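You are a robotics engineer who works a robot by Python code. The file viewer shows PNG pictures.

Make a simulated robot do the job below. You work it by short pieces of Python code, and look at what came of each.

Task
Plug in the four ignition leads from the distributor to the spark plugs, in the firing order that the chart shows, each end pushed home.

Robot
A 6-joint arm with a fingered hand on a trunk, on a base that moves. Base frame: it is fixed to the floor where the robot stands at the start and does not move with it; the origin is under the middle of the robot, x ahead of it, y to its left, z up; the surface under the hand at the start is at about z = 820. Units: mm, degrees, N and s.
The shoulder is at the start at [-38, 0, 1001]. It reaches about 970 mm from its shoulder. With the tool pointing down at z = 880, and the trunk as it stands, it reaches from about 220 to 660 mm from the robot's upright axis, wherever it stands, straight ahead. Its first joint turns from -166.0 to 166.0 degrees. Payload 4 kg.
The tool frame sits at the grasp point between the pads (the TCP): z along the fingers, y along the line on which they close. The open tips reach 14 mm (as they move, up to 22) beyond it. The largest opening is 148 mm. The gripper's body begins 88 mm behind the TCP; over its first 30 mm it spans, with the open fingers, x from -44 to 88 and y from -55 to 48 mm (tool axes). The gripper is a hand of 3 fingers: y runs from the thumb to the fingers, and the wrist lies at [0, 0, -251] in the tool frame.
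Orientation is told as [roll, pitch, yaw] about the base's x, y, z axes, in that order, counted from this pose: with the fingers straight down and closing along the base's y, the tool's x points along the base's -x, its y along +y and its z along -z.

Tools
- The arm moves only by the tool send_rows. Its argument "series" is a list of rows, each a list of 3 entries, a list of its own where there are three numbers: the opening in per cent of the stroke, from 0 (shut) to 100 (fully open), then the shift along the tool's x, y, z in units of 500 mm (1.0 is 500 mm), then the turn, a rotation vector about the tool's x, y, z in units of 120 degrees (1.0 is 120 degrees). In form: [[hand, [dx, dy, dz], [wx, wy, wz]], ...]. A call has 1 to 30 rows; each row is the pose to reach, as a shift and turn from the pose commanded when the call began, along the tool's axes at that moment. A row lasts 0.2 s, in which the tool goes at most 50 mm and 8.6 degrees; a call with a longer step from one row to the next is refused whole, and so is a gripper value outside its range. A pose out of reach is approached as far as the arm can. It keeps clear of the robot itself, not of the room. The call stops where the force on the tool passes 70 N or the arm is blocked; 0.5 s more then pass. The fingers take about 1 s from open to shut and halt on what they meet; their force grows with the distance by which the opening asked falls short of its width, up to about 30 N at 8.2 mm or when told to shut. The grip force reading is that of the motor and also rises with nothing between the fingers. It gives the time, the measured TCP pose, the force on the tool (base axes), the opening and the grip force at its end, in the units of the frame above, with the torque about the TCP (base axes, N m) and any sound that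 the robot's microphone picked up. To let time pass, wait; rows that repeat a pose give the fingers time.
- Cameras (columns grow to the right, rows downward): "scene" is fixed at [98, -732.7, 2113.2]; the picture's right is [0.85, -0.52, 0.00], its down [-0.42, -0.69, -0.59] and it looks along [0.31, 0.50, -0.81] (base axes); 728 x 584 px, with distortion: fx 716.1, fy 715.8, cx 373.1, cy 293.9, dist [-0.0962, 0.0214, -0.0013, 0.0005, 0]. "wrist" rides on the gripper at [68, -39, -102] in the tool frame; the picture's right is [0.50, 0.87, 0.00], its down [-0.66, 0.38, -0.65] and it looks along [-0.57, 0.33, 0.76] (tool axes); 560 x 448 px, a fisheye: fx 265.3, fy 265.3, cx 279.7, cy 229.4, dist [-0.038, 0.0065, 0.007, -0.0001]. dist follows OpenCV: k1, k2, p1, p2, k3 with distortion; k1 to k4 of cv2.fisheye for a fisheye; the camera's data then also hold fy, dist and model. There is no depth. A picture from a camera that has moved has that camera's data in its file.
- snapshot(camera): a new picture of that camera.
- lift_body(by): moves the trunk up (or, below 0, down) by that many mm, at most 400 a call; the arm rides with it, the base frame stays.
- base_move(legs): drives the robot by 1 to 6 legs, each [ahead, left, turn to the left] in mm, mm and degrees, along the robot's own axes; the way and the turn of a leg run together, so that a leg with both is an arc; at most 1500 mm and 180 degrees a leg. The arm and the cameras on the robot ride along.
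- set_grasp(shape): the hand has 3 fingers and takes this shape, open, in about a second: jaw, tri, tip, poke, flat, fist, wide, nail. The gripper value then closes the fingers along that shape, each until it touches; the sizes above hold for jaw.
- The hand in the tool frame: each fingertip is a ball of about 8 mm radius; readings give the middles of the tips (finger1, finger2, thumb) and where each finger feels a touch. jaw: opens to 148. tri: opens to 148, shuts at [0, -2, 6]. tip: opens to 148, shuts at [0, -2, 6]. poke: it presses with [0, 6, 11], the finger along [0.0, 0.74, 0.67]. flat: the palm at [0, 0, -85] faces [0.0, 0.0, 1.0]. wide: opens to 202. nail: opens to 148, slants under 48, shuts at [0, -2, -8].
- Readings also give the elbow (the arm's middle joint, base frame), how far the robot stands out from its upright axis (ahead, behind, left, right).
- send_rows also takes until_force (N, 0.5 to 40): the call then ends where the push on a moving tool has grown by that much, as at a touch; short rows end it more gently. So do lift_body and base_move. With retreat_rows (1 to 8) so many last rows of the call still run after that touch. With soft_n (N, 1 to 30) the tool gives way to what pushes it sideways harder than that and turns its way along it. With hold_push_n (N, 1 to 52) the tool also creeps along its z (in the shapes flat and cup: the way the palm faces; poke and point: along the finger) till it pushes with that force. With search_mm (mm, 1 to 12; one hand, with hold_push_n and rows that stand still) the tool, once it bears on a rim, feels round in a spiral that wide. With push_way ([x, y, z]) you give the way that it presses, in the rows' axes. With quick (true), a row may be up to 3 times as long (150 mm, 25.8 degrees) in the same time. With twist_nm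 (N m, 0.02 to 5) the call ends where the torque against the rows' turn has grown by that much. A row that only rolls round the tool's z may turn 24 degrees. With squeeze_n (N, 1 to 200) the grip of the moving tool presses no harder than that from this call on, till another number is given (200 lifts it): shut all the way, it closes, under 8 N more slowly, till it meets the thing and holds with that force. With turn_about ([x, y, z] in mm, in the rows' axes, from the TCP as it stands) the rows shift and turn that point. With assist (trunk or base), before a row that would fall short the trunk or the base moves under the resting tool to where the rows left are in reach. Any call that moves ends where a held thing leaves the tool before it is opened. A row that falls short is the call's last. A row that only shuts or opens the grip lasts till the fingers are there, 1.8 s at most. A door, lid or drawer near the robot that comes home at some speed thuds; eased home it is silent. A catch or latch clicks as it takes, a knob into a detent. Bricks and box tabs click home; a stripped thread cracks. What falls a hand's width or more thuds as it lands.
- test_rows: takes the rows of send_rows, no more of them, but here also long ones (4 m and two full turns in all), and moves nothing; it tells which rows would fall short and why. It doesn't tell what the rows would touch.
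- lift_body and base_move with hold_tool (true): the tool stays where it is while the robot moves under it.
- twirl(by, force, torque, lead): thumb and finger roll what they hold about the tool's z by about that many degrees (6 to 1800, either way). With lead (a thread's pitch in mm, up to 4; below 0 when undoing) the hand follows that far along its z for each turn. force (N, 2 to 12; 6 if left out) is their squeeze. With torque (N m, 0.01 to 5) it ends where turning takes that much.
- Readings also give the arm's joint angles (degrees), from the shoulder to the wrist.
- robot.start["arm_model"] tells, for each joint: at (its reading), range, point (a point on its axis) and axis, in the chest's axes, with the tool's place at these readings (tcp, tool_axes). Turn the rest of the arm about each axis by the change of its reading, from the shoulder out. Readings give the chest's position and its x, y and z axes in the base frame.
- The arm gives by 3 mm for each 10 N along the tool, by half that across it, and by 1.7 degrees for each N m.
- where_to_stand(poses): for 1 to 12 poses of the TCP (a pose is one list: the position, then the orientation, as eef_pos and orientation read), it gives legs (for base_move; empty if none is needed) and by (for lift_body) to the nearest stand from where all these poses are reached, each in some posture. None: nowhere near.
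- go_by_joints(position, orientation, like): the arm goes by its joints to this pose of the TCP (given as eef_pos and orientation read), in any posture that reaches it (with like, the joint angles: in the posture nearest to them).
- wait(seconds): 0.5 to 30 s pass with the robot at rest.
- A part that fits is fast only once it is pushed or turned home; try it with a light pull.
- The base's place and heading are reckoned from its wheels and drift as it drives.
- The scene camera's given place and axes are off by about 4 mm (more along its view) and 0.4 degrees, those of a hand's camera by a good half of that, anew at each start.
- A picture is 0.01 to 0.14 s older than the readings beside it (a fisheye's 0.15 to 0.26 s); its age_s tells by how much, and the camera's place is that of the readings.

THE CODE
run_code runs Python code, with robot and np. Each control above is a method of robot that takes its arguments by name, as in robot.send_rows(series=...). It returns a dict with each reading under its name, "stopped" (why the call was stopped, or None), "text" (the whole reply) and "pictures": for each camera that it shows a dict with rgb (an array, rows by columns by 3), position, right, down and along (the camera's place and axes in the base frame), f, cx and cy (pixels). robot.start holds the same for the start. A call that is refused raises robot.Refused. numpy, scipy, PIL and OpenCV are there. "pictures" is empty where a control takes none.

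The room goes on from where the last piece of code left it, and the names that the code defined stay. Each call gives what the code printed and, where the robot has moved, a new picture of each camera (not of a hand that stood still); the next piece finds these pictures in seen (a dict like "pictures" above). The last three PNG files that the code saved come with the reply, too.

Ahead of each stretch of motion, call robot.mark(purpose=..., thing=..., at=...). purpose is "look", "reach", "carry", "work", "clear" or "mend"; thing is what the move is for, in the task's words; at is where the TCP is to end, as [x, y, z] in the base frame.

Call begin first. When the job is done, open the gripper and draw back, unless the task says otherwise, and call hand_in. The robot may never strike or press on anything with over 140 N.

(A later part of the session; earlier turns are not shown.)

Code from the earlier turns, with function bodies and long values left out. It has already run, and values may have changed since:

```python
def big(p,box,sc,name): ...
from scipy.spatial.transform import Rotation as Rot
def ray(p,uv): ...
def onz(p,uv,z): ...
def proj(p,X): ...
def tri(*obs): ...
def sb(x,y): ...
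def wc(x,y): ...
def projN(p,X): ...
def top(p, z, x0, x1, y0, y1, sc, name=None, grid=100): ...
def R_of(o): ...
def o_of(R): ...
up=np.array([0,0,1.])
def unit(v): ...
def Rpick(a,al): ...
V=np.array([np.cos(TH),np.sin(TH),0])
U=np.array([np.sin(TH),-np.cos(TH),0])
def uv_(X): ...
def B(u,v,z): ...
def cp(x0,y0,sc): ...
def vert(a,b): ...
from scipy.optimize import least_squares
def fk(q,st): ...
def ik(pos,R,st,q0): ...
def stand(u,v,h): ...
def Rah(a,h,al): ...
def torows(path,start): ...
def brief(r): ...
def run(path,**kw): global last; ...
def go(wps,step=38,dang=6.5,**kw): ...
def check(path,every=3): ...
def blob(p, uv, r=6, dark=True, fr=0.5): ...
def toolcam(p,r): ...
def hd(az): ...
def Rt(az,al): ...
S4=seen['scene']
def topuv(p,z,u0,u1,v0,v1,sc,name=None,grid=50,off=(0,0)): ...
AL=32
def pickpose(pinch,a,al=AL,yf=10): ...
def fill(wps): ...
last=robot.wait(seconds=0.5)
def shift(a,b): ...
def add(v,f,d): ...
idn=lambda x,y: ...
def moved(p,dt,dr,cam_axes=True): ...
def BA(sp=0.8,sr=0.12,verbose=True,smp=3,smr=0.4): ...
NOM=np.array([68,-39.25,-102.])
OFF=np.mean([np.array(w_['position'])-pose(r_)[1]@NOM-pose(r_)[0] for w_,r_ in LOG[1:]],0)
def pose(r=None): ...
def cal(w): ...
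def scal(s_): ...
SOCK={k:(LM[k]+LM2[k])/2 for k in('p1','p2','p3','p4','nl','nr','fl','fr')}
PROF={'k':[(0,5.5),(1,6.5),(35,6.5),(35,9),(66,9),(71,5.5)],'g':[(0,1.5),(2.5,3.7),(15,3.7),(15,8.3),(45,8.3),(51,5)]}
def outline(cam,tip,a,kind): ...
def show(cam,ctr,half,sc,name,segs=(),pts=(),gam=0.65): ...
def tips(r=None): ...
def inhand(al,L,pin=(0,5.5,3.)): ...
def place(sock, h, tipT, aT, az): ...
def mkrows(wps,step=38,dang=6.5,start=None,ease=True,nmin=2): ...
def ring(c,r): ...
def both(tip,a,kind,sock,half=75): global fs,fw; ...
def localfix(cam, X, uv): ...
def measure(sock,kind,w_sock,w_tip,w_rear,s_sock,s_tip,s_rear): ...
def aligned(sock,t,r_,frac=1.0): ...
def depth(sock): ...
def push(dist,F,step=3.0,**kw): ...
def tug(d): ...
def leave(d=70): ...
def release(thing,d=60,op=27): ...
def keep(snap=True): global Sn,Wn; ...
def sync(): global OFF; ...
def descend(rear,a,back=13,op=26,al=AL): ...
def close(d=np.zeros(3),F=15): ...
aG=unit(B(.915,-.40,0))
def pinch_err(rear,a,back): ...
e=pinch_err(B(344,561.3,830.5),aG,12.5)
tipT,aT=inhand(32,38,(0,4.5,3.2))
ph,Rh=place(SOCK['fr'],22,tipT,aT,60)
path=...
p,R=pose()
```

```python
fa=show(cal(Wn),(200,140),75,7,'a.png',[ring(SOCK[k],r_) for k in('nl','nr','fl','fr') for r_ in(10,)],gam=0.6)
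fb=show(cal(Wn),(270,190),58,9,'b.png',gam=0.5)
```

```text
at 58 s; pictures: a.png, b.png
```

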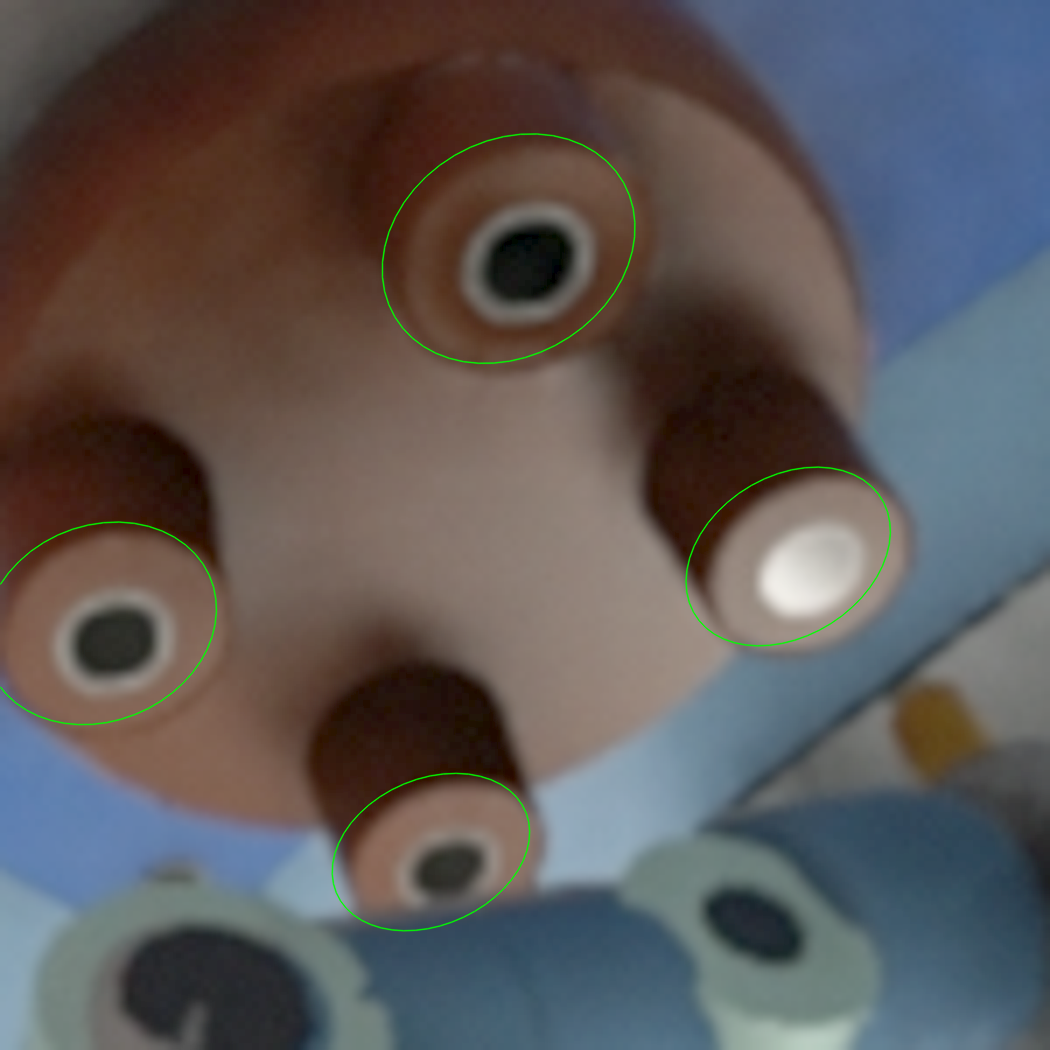

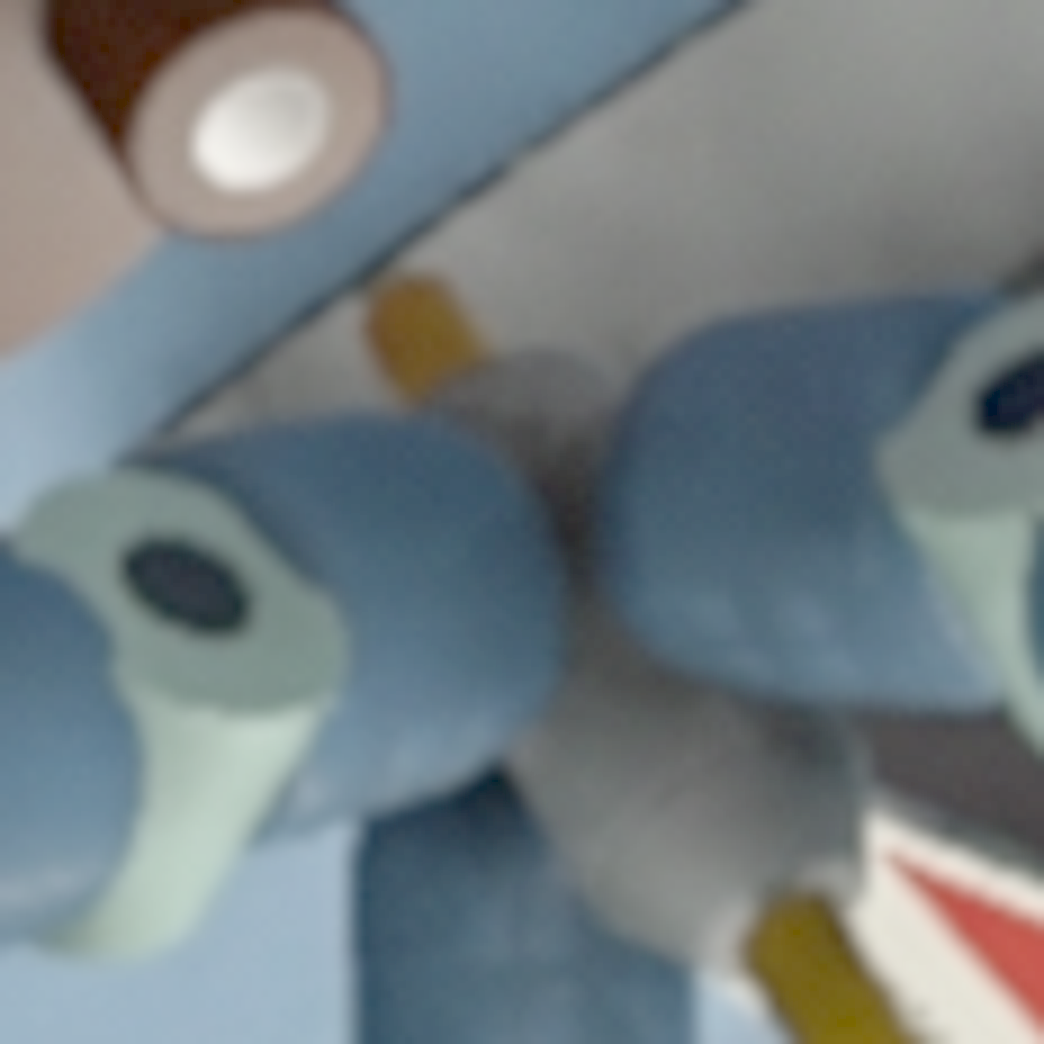

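```python
PROF['g']=[(0,2.4),(1,3.2),(15,3.2),(15,8.1),(45,8.1),(51,5)]
import re
def contact(r=None):
    t=[l for l in (r or last)['text'].split('\n') if l.startswith('touch')][0]
    v=[np.array(eval(m)) for m in re.findall(r'\[[-\d., ]+\]',t[8:])];return v
def camfix(cam,obs,sig=3.0):
    def f(x): q=dict(cam);q['position']=np.array(cam['position'])+x;return np.r_[(projN(q,[o[0] for o in obs])-np.array([o[1] for o in obs])).ravel()/0.4,x/sig]
    r=least_squares(f,np.zeros(3));q=dict(cam);q['position']=np.array(cam['position'])+r.x
    print('cam shift',uv_(r.x),'res px',(r.fun[:-3]*.4).round(1));return q,r.x
def fitboot(sock,kind,cw,ew,w_tip,w_rear,cs=None,s_tip=None,s_rear=None,pin=None):
    L={'k':71.3,'g':50.5}[kind];p,R=pose();p=p+ew
    if pin is None: c=contact();pin=(c[0]+c[1])/2+np.array([0,1.0,0])
    def f(x):
        t,r_=x[:3],x[3:];o=[(projN(cw,[t])[0]-w_tip)/0.6,(projN(cw,[r_])[0]-w_rear)/1.2,[(np.linalg.norm(t-r_)-L)/0.7]]
        if s_tip is not None:o.append((projN(cs,[t])[0]-s_tip)/0.4)
        if s_rear is not None:o.append((projN(cs,[r_])[0]-s_rear)/0.5)
        tt,rr=R.T@(t-p),R.T@(r_-p);a=unit(tt-rr);e=(pin-rr)-a*((pin-rr)@a)
        o+=[e/np.array([0.7,1.2,1.2]),[np.degrees(a[0])/2.0]];return np.concatenate(o)
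    tT0,aT0=inhand(32,L-12,pin);r=least_squares(f,np.r_[p+R@tT0,p+R@(tT0-aT0*L)]);t,r_=r.x[:3],r.x[3:]
    print('res',r.fun.round(1));print('tip-sock',uv_(t-sock),'len',np.linalg.norm(t-r_).round(1),'lean',uv_(unit(t-r_))[:2]*57.3,'tool tip',R.T@(t-p),'rear',R.T@(r_-p))
    return t,r_
cw,ew=camfix(cal(Wn),[(SOCK['fl'],fa(528,263)),(SOCK['fr'],fa(812,569)),(SOCK['nl'],fa(115,641)),(SOCK['nr'],fa(449,869))])
t_,r_=fitboot(SOCK['fr'],'g',cw,ew,fb(410,310),fb(790,925),scal(Sn),None,fs(564,378))
show(cw,(270,190),58,9,'b.png',outline(cw,t_,unit(t_-r_),'g')+[ring(SOCK['fr'],3.5),ring(SOCK['fr'],5)],gam=0.5);
```

```text
cam shift [-0.7 -0.8 -2.5] res px [ 0.4 -0.2 -0.3  0.4 -0.  -0.1 -0.2 -0.1]
res [-0.2  0.  -0.6 -0.2 -0.1 -0.2 -1.5  0.2 -1.7 -1.   0.7]
tip-sock [-0.2  1.8 22.8] len 50.4 lean [0.3 1.4] tool tip [  0.8 -11.3  36.1] rear [-0.4 14.7 -7.1]
at 58 s; pictures: b.png
```

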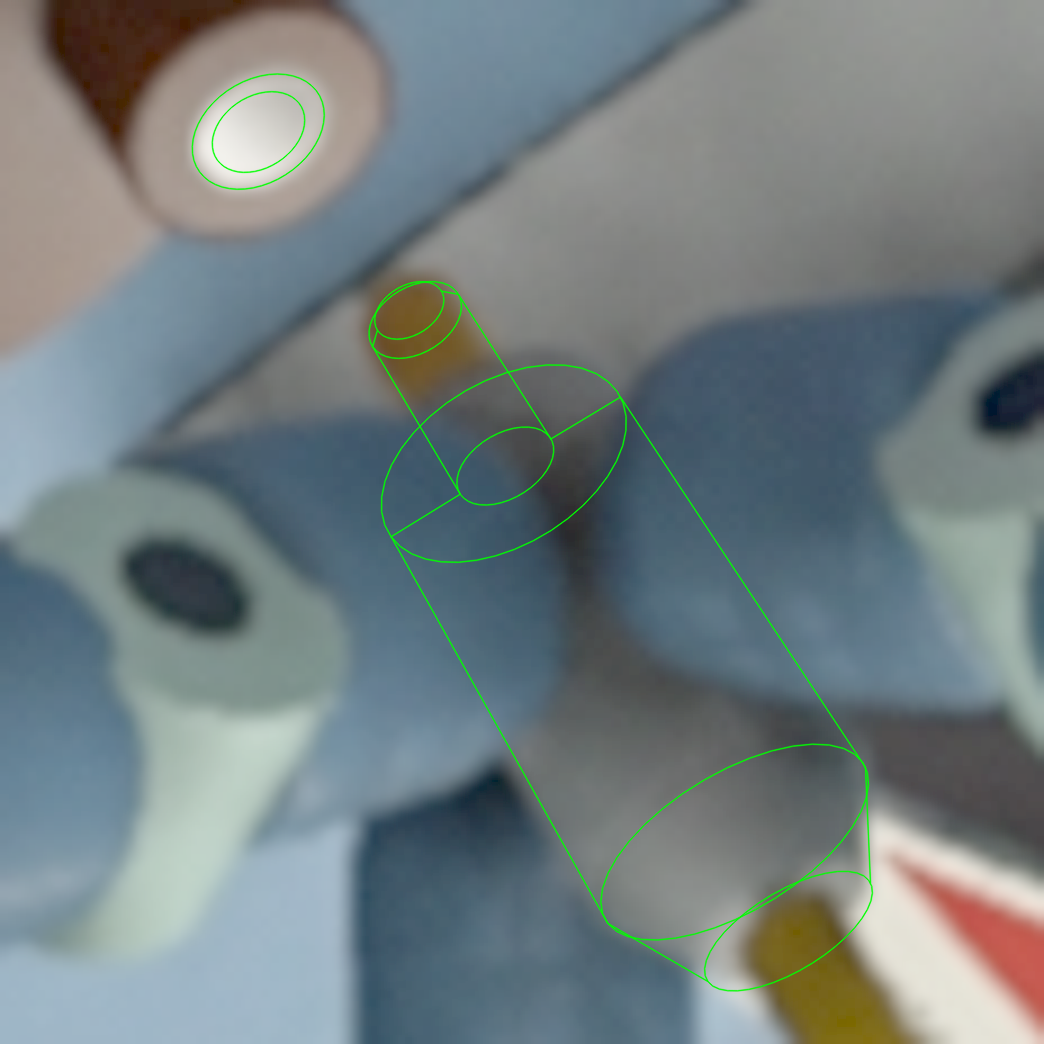

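```python
at,tT=aligned(SOCK['fr'],t_,r_)
robot.mark(purpose="work",thing="grey end into the far right tower",at=at(-15)[0].tolist())
run([at(h) for h in (15,9,5,2,-1,-4,-7,-10,-13,-16)],until_force=5);depth(SOCK['fr'])
```

```text
t 60.9 stop: stopped in row 9: the force on the tool changed by as much as was asked; the commanded pose now lies on the row's line, as far along as the tool got | uvz [ 76.2 744.2 933.5] ori [31.1, -1.0, -138.6] F [-0.3, 1.2, -2.9] T [0.04, -0.02, 0.02] w 20.1 gf 15.0 
  tips [[12.4, 3.6, 2.8], [-13.6, 5.4, 4.1], [1.0, -9.4, 1.0]] q [19.1, 24.6, 0.0, 84.1, -27.0, 40.4, 59.0]
   touch: [[7.8, 3.3, 2.7], [-7.5, 4.3, 3.0], [0.0, -2.8, 5.5]]
   joints allow a turn about the tool's z of: [110.0, -230.0]
   stopped in row 9: the force on the tool changed by as much as was asked; the commanded pose now lies on the row's line, as far along as the tool got
   tip rel socket [ 1.2 -2.3 -6.5]
at 61 s; pictures: scene, wrist
```

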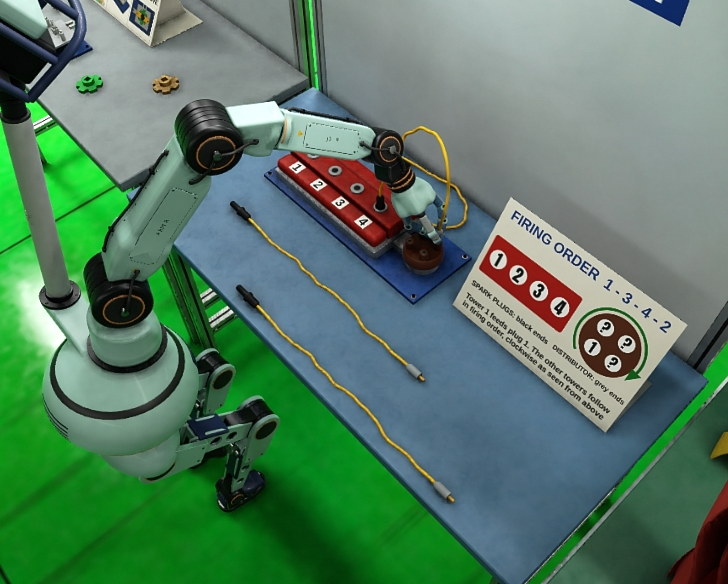

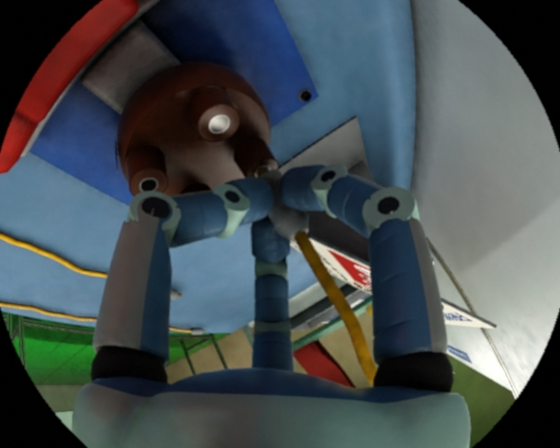

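```python
push(17,20);depth(SOCK['fr'])
```

```text
t 63.1 stop: None | uvz [ 75.7 744.6 923.4] ori [31.7, -0.8, -138.6] F [-0.5, 2.2, 10.4] T [-0.05, -0.04, 0.04] w 21.7 gf 15.3 
  tips [[13.0, 4.8, 2.3], [-13.1, 5.6, 3.8], [1.0, -9.4, 1.0]] q [18.9, 25.2, 0.0, 85.1, -28.4, 38.7, 60.8]
   touch: [[8.7, 5.2, 3.4], [-9.0, 5.6, 3.7], [0.8, -3.7, 4.4]]
   joints allow a turn about the tool's z of: [110.0, -230.0]
   heard: snap
   tip rel socket [  0.9  -1.6 -16.5]
at 63 s; pictures: scene, wrist
```

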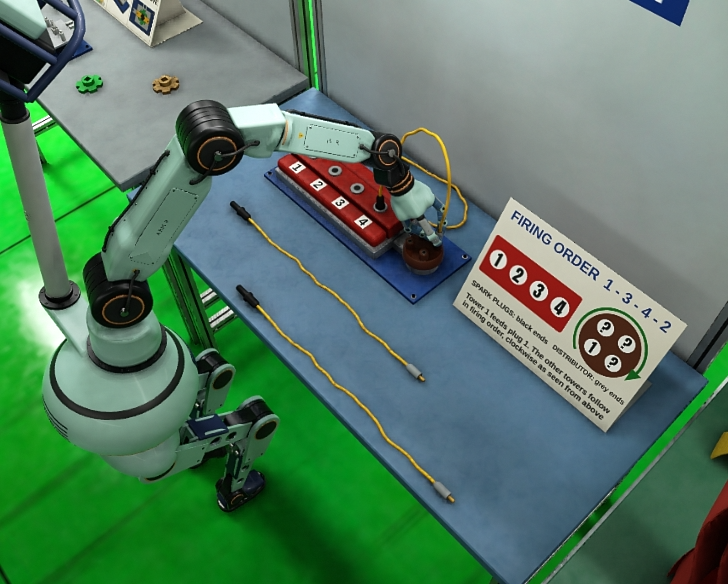

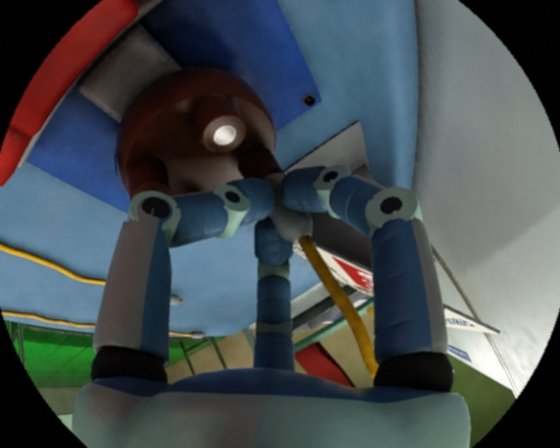

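```python
tug(9.5);depth(SOCK['fr'])
if last['ft_force'][2]<-2.5 and not last['stopped']:
    release("grey end in the far right tower",d=55)
    keep()
    big(Sn,(340,90,500,290),6,'a.png')
```

```text
t 63.9 stop: None | uvz [ 75.7 745.3 926.1] ori [31.1, -0.9, -138.6] F [1.0, 2.0, -4.1] T [0.04, 0.0, 0.04] w 21.3 gf 15.0 
  tips [[12.9, 3.7, 3.1], [-12.5, 5.5, 2.9], [-0.2, -10.5, 2.1]] q [19.0, 25.0, 0.0, 84.7, -27.6, 39.4, 59.8]
   touch: [[7.8, 3.7, 3.4], [-6.2, 5.8, 3.1], [0.2, -4.7, 5.3]]
   joints allow a turn about the tool's z of: [110.0, -230.0]
   tip rel socket [  0.6  -1.1 -13.9]
t 66.5 stop: None | uvz [ 51.5 729.1 982.9] ori [31.2, -0.9, -138.7] F [0.7, -0.8, -0.5] T [0.04, 0.0, 0.02] w 39.6 gf 0.1 
  tips [[24.3, 13.6, 6.5], [-24.2, 14.0, 6.1], [0.4, -27.9, 6.0]] q [17.2, 18.4, 0.0, 85.7, -26.1, 45.3, 58.4]
   joints allow a turn about the tool's z of: [110.0, -230.0]
cam in tool [  68.2  -38.5 -104.1] # 11
at 67 s; pictures: scene, wrist, a.png
```

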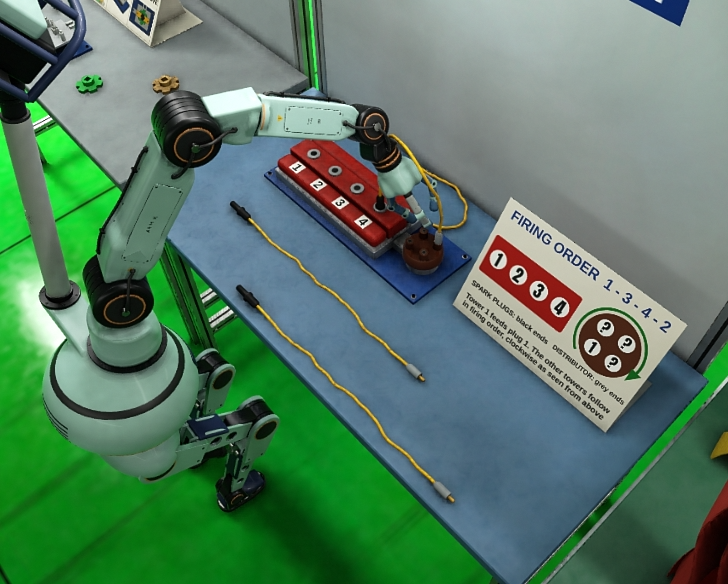

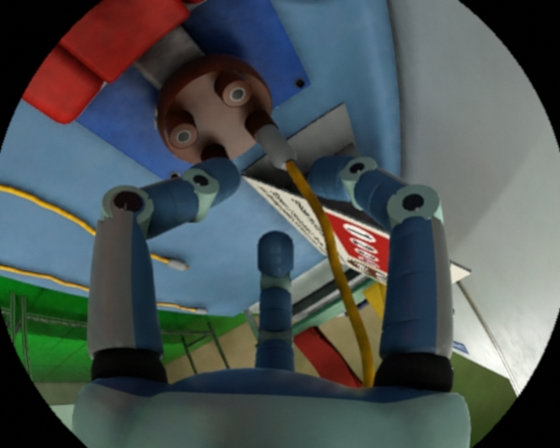

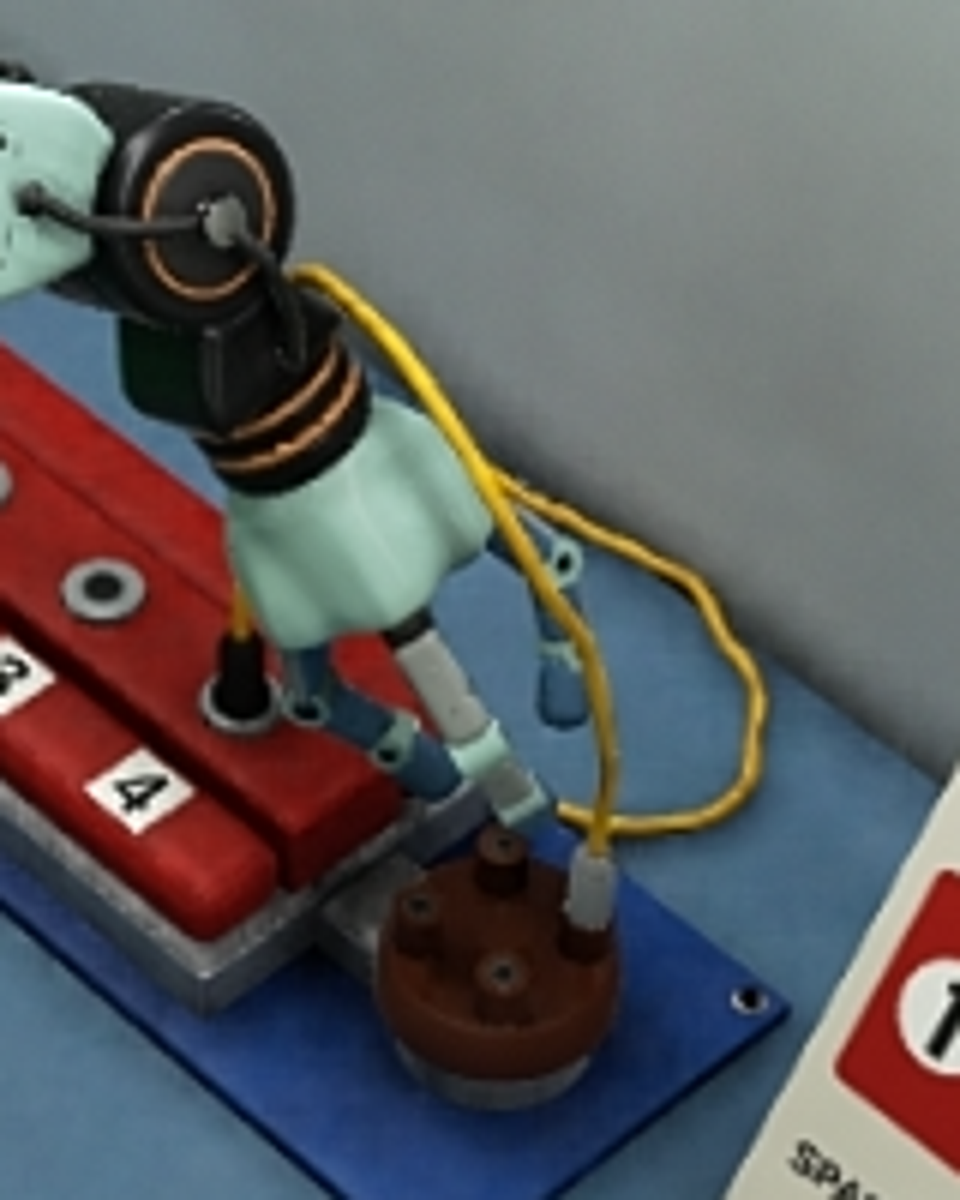

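```python
sync()
topuv(scal(S4),830,-320,-100,800,980,5,'a.png',grid=20);
def Rstraight(yaw,beta):
    # thumb toward the robot, turned right by yaw, leaning toward the wall by beta
    return Rot.from_rotvec(-U*np.radians(beta)*(-1)).as_matrix()@Rt(yaw,0)
for b in (0,3,5,7):
    Rs=Rstraight(25,b);print(uv_(Rs[:,2])*57.3)
    r=robot.test_rows(series=torows([(B(-192,876,836),Rs,26)],pose()));print(b,r['text'][:300])
print(robot.where_to_stand(poses=[B(-192,876,836).tolist()+o_of(Rstraight(25,1)).tolist()])['text'])
print(last['robot x, y, heading'],last['trunk travel left (down, up)'],last['chest position'])
```

```text
[  0.    0.  -57.3]
0 would fall short: row 1 (row 1: the arm is stretched; short by 24.0 mm and 3.0 degrees; the last pose is in reach with the trunk moved by 150.0 mm; with assist the robot looks for a place from which the rows are in reach)
fingertips at the last pose, as now bent (base frame): [[844.0, 376.0, 828.0],
[ -0.    3.  -57.2]
3 would fall short: row 1 (row 1: the arm is stretched; short by 6.0 mm and 1.0 degrees; the last pose is in reach with the trunk moved by 50.0 mm; with assist the robot looks for a place from which the rows are in reach)
fingertips at the last pose, as now bent (base frame): [[844.0, 376.0, 829.0], [
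[  0.    5.  -57.1]
5 every row is in reach
fingertips at the last pose, as now bent (base frame): [[844.0, 376.0, 830.0], [833.0, 329.0, 828.0], [798.0, 363.0, 826.0]]
[  0.    7.  -56.9]
7 every row is in reach
fingertips at the last pose, as now bent (base frame): [[844.0, 376.0, 831.0], [833.0, 329.0, 829.0], [798.0, 363.0, 825.0]]
legs: [[150.0, 0.0, 0.0]]
by: -100.0
[133.8, 239.1, 11.1] [-150.0, 167.0] [69.7, 229.9, 1005.8]
at 67 s; pictures: scene, wrist, a.png
```

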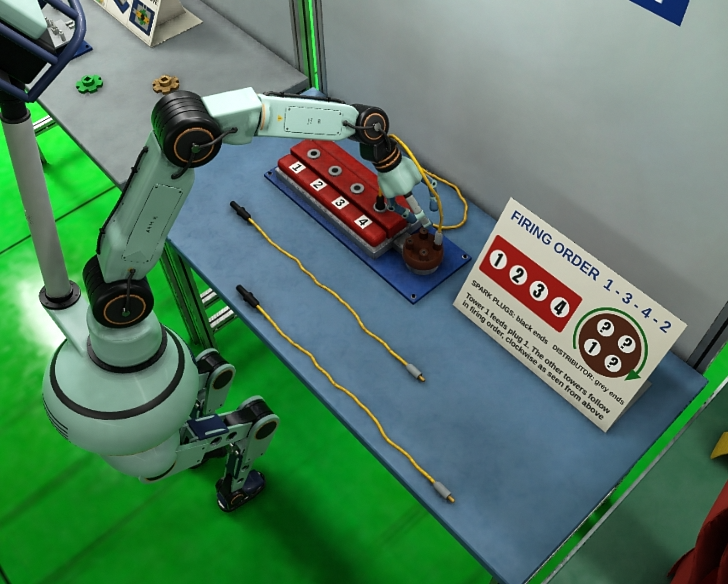

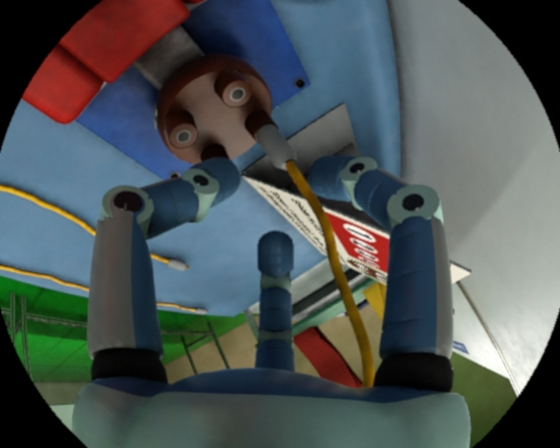

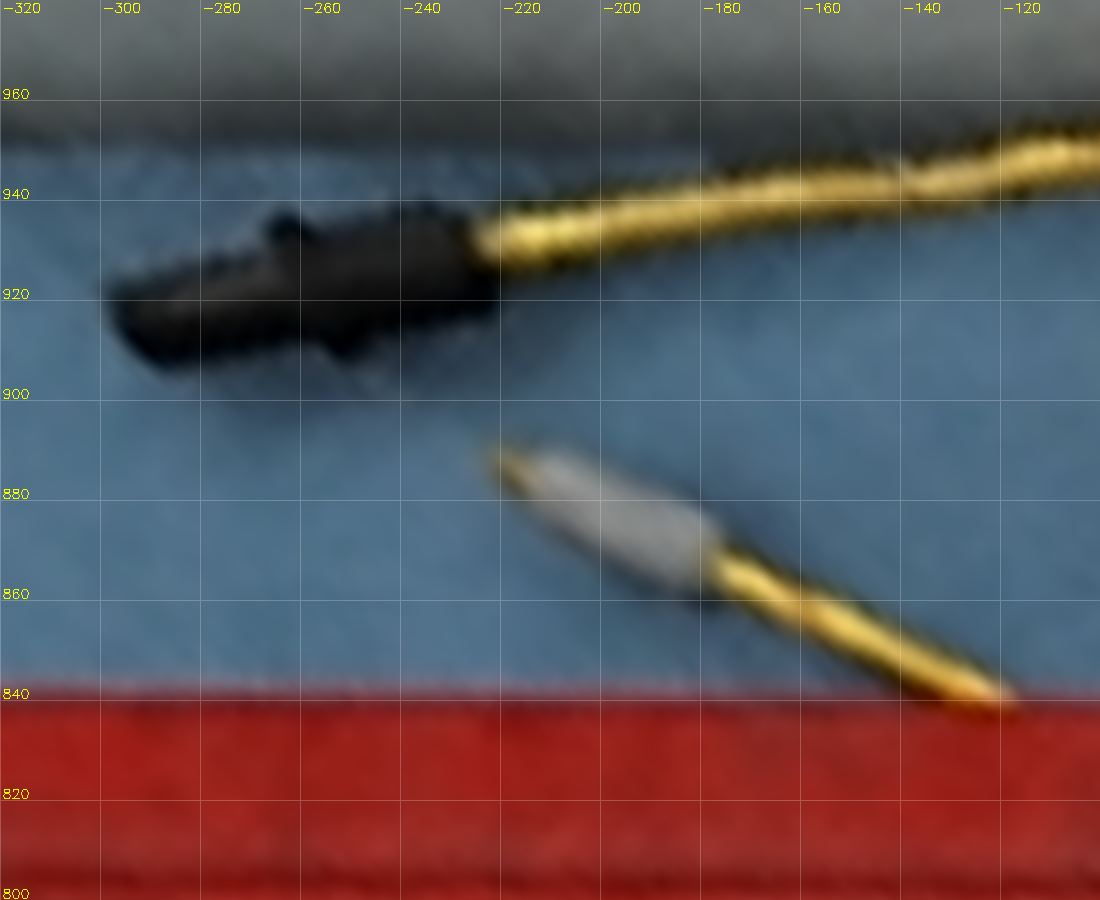

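```python
RD=Rstraight(25.5,6)
aD=unit(B(-.902,.431,0));cD=B(-194,875,830)
pD=cD-RD@np.array([0,-5.5,6])
path=mkrows(fill([(B(50,630,1010),None,27),(B(-110,590,1060),None,27),(B(-215,730,1030),None,27),(pD+up*55-V*6,Rstraight(25.5,8),26)]),step=40,dang=7);check(path)
robot.mark(purpose="mend",thing="grey end of the fallen lead behind the engine",at=pD.tolist())
run(path);keep();sync()
topuv(cal(Wn),830,-280,-120,790,960,6,'a.png',grid=10);
big(Sn,(330,90,500,290),6,'b.png')
```

```text
0 [ 54.9 706.1 989.4] [ 19.1  15.1   0.   89.8 -24.   43.7  54.8] 0.0 wrist [ -55.8  643.1 1205.7]
3 [  37.4  613.7 1019.8] [ 24.3   0.8   0.  104.3 -13.2  42.8  37.3] 0.0 wrist [ -53.4  550.3 1245.1]
6 [ -85.2  587.7 1057.7] [ 10.   -9.2   0.  108.  -14.5  53.8  43.6] 0.0 wrist [-155.6  526.2 1290.7]
9 [-181.   647.1 1051.2] [ -2.8  -0.4   0.   97.  -14.6  60.1  49. ] 0.0 wrist [-230.9  590.2 1290.5]
12 [-212.7  746.9 1021.8] [-3.5 17.1  0.  75.5 -9.  65.3 40.8] 0.0 wrist [-242.5  696.9 1265.9]
15 [-200.   828.   947.9] [ 0.2 35.6  0.  54.8 -2.4 68.9 29.1] 0.0 wrist [-210.2  787.2 1195.3]
18 [-191.6  873.3  891.5] [ 1.8 51.1  0.  34.   0.6 75.7 23.6] 0.0 wrist [-191.6  838.4 1140. ]
t 70.9 stop: None | uvz [-192.8  874.2  892.3] ori [6.7, 3.3, -104.3] F [0.0, 0.5, -0.3] T [0.0, -0.03, 0.0] w 38.7 gf 0.1 
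  tips [[22.7, 14.1, 5.8], [-23.2, 12.9, 6.0], [0.4, -27.9, 6.0]] q [1.6, 52.1, 0.0, 32.4, 0.6, 76.6, 23.8]
   joints allow a turn about the tool's z of: [140.0, -190.0]
cam in tool [ 67.5 -39.5 -98.9] # 12
at 71 s; pictures: scene, wrist, a.png, b.png
```

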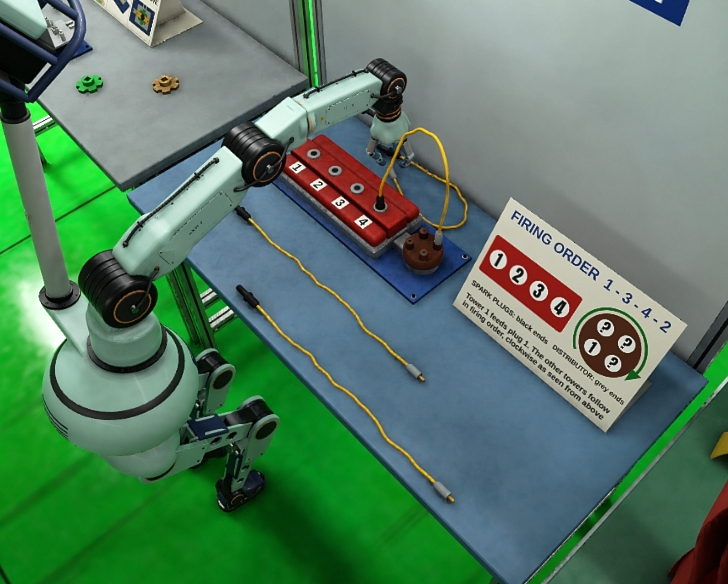

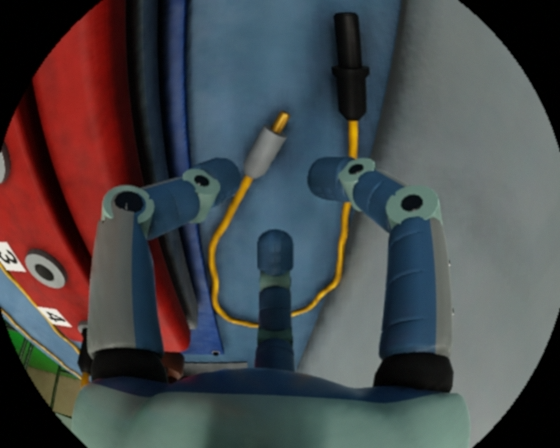

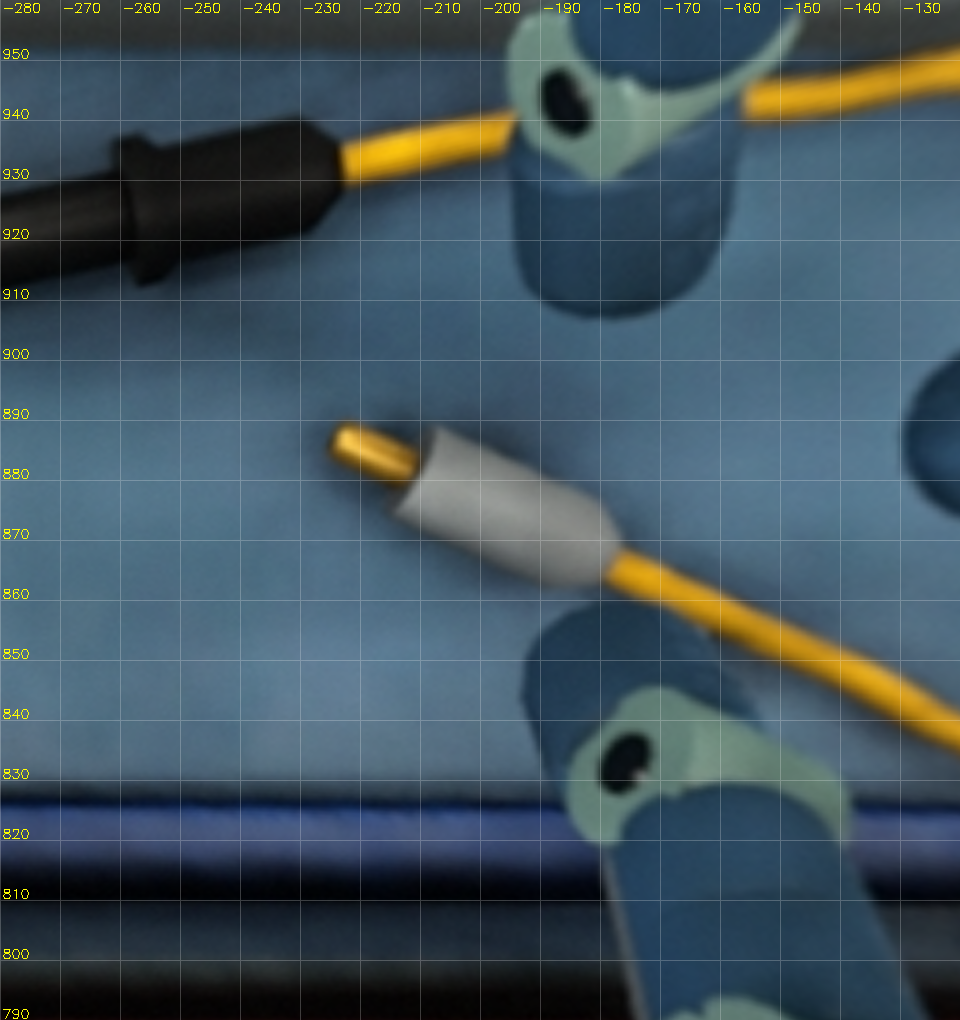

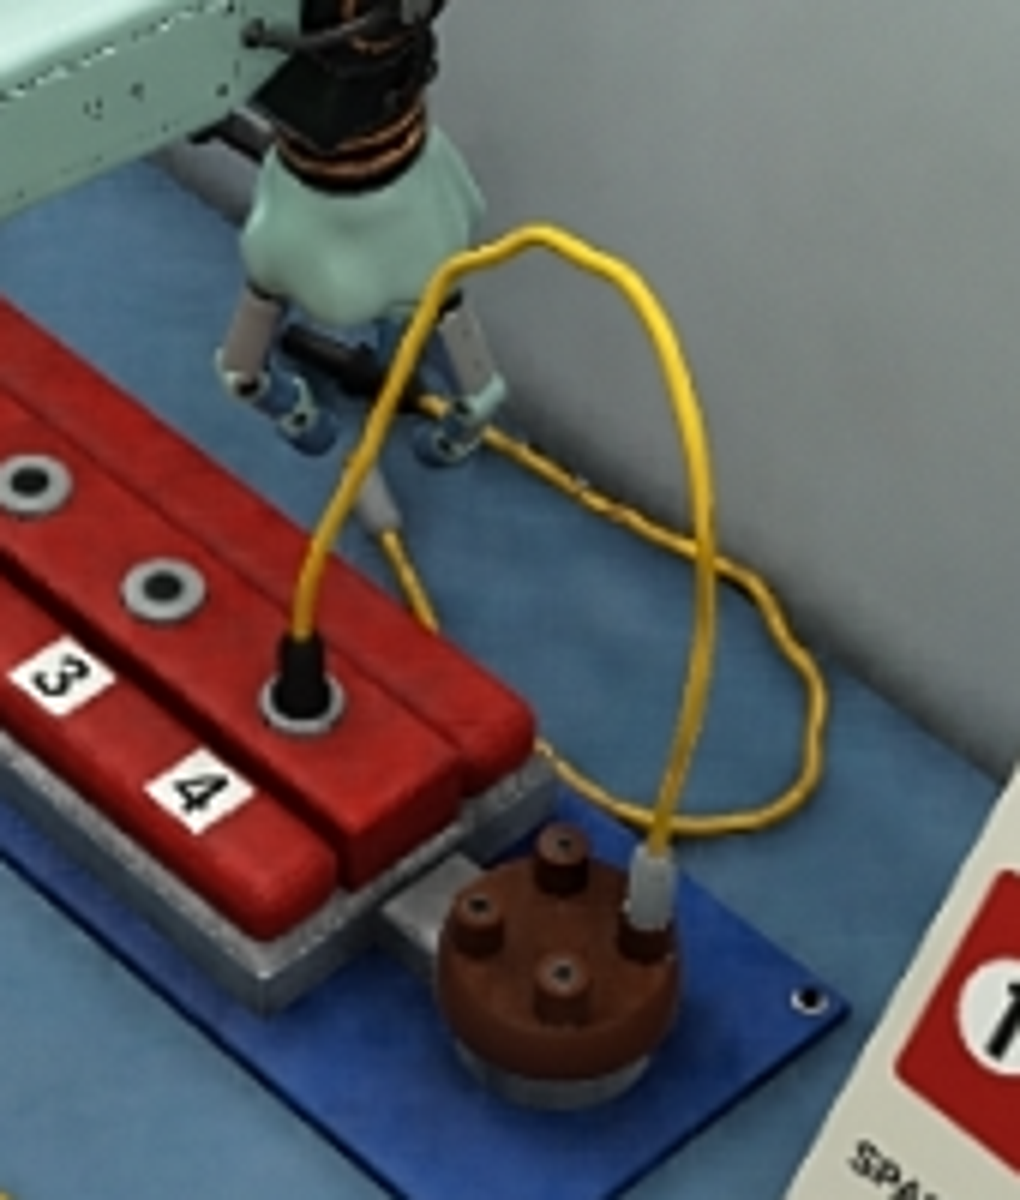

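```python
RD=Rstraight(25.5,5.5);cD=B(-196.5,875,830)
pD=cD-RD@np.array([0,-5,6])
run(mkrows([(pD+up*18,Rstraight(25.5,6.3),25),(pD-up*3,RD,25)],step=8,ease=False),until_force=3)
keep()
```

```text
t 73.8 stop: stopped in row 8: the force on the tool changed by as much as was asked; the commanded pose now lies on the row's line, as far along as the tool got | uvz [-193.7  879.3  837. ] ori [5.2, 2.7, -104.4] F [-0.2, 0.2, -0.3] T [-0.01, -0.01, 0.0] w 37.8 gf 0.0 
  tips [[22.7, 14.1, 5.8], [-23.2, 12.9, 6.0], [-0.1, -26.0, 5.6]] q [1.5, 58.9, 0.0, 26.9, 0.6, 77.0, 23.9]
   touch: [-, -, [-5.0, -28.3, 14.3]]
   joints allow a turn about the tool's z of: [140.0, -190.0]
   stopped in row 8: the force on the tool changed by as much as was asked; the commanded pose now lies on the row's line, as far along as the tool got
cam in tool [  68.2  -38.  -102.9] # 13
at 74 s; pictures: scene, wrist
```

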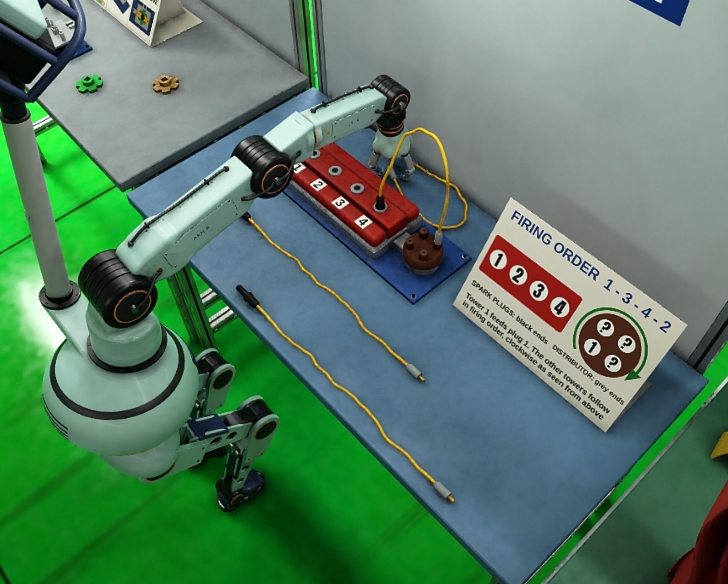

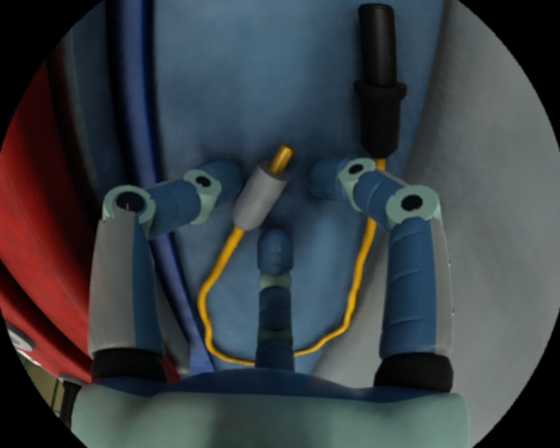

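```python
p,R=pose()
run([(p-up*2,R,20),(p-up*4,R,14),(p-up*5,R,0),(p-up*5,R,0),(p-up*5,R,0)],squeeze_n=10)
keep();sync()
show(cal(Wn),(265,195),65,8,'a.png',gam=0.55);
```

```text
t 75.3 stop: None | uvz [-193.6  877.8  835.3] ori [5.2, 2.7, -104.4] F [-1.1, 0.7, 5.2] T [0.02, 0.13, -0.05] w 26.3 gf 10.4 
  tips [[10.5, 7.3, 1.8], [-11.7, 9.3, 2.2], [-0.7, -18.4, 4.3]] q [1.5, 58.7, 0.0, 27.8, 0.7, 76.5, 23.9]
   mean force: [-0.98, 0.51, 4.52]
   touch: [[11.4, 3.1, 5.3], [-10.5, 2.8, 4.0], [-2.4, -15.6, 8.3]]
   joints allow a turn about the tool's z of: [140.0, -190.0]
cam in tool [  68.8  -37.3 -103.1] # 14
at 75 s; pictures: scene, wrist, a.png
```

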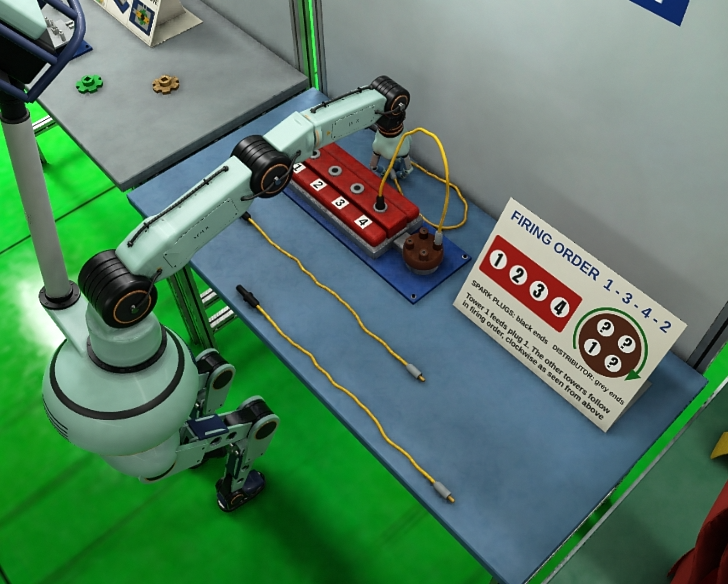

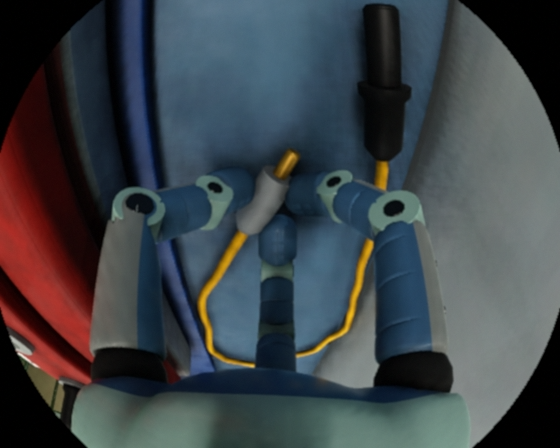

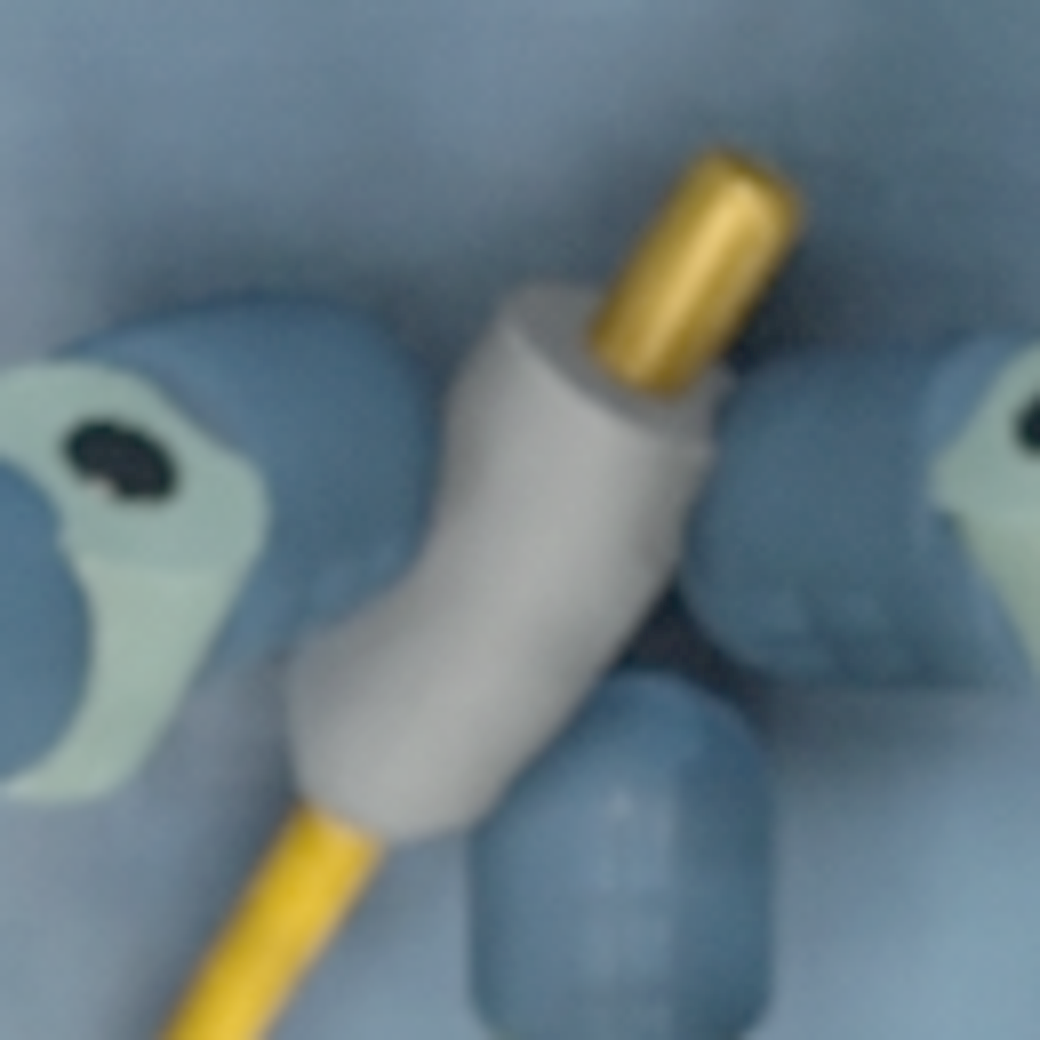

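```python
robot.mark(purpose="mend",thing="fallen lead, to the front of the bench",at=B(350,565,838).tolist())
go([(B(-198,873,880),Rstraight(24,8),0),(B(-212,865,990),Rt(18,20),0)],step=34)
print([ (c-np.array(t)).round(1).tolist() for c,t in zip(contact(),last['fingertips'])])
w1=[(B(-245,845,1230),Rt(0,55),0),(B(-280,805,1550),Rt(-25,98),0),(B(-305,690,1560),Rt(-32,82),0),(B(-320,565,1520),Rt(-38,68),0)]
w2=[(B(-215,565,1390),Rt(-30,52),0),(B(70,565,1110),Rt(-10,22),0),(B(340,565,850),Rt(0,3),0)]
check(mkrows(w1+w2,step=36),3)
```

```text
t 76.9 stop: None | uvz [-212.   866.4  986.2] ori [19.8, -0.4, -97.3] F [0.1, -0.4, -0.3] T [0.04, 0.0, -0.01] w 20.2 gf 10.0 
  tips [[7.7, 8.2, 2.8], [-6.0, 7.6, 1.9], [0.0, -17.2, 4.5]] q [-2.9, 34.5, 0.0, 52.5, -8.8, 63.5, 23.7]
   touch: [[6.5, 3.8, 6.9], [-4.0, 3.4, 5.0], [0.0, -11.8, 6.3]]
   joints allow a turn about the tool's z of: [150.0, -190.0]
[[-1.2, -4.4, 4.1], [2.0, -4.2, 3.1], [0.0, 5.4, 1.8]]
0 [-214.6  865.2 1003.9] [-3.1 32.   0.  54.9 -9.2 61.  22.9] 0.0 wrist [-242.5  773.9 1236.1]
3 [-229.6  856.5 1110.2] [ -4.5  17.8   0.   67.4 -10.8  46.9  18.3] 0.0 wrist [-249.5  704.3 1308.8]
6 [-243.4  846.4 1216.5] [-4.7  7.7  0.  73.3 -8.5 35.1  9.8] 0.0 wrist [-246.1  645.8 1367.3]
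9 [-256.1  837.2 1339.2] [-2.   2.6  0.  69.  10.8 30.3 -9.9] 0.0 wrist [-224.   607.7 1435.6]
12 [-268.2  827.7 1469.2] [  1.9   3.7   0.   55.3  34.   32.9 -29.5] 0.0 wrist [-199.9  588.8 1505.1]
15 [-278.7  808.9 1546.8] [  5.8   3.9   0.   52.1  65.   32.6 -55.9] 0.0 wrist [-177.8  580.6 1520.4]
18 [-299.5  717.5 1559.4] [  9.2  -3.8   0.   51.3  54.7  51.3 -43. ] 0.0 wrist [-172.5  501.9 1579.3]
21 [-319.7  594.2 1541.1] [ 13.6 -16.5   0.   58.9  51.8  69.4 -39.1] 0.0 wrist [-179.4  399.  1613.3]
24 [-296.7  564.4 1483.2] [ 20.1 -20.3   0.   65.8  50.5  79.  -42. ] 0.0 wrist [-167.9  382.9 1599.2]
27 [-216.1  565.  1391.2] [ 34.2 -21.3   0.   78.3  50.9  83.9 -53.8] 0.0 wrist [-116.7  393.5 1545.2]
30 [-142.3  565.  1313.2] [ 41.6 -19.    0.   86.3  47.1  83.6 -60.7] 0.0 wrist [ -66.4  407.8 1493.5]
33 [ -65.1  565.  1238.1] [ 45.9 -13.6   0.   90.6  41.   80.2 -65. ] 0.0 wrist [ -12.   427.5 1441.2]
36 [  13.5  565.  1164.1] [ 48.3  -5.7   0.   91.8  34.2  74.8 -66.3] 0.0 wrist [  44.7  452.  1386. ]
39 [  91.2  565.  1089.4] [ 50.    4.3   0.   89.9  27.9  69.3 -65.8] 0.0 wrist [ 105.8  478.3 1324.5]
42 [ 168.5  565.  1014.5] [ 52.3  16.8   0.   83.9  23.9  66.2 -66. ] 0.0 wrist [ 177.4  500.4 1256.9]
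45 [246.1 565.  939.8] [ 53.9  31.2   0.   72.3  19.   65.9 -63.6] 0.0 wrist [ 250.3  523.4 1187.3]
48 [323.9 565.  865.4] [ 55.1  48.8   0.   51.9  13.4  71.  -59.2] 0.0 wrist [ 324.5  546.9 1115.7]
50 [340. 565. 850.] [ 55.3  53.4   0.   45.4  12.2  73.3 -58. ] 0.0 wrist [ 340.   551.9 1100.7]
at 77 s; pictures: scene, wrist
```

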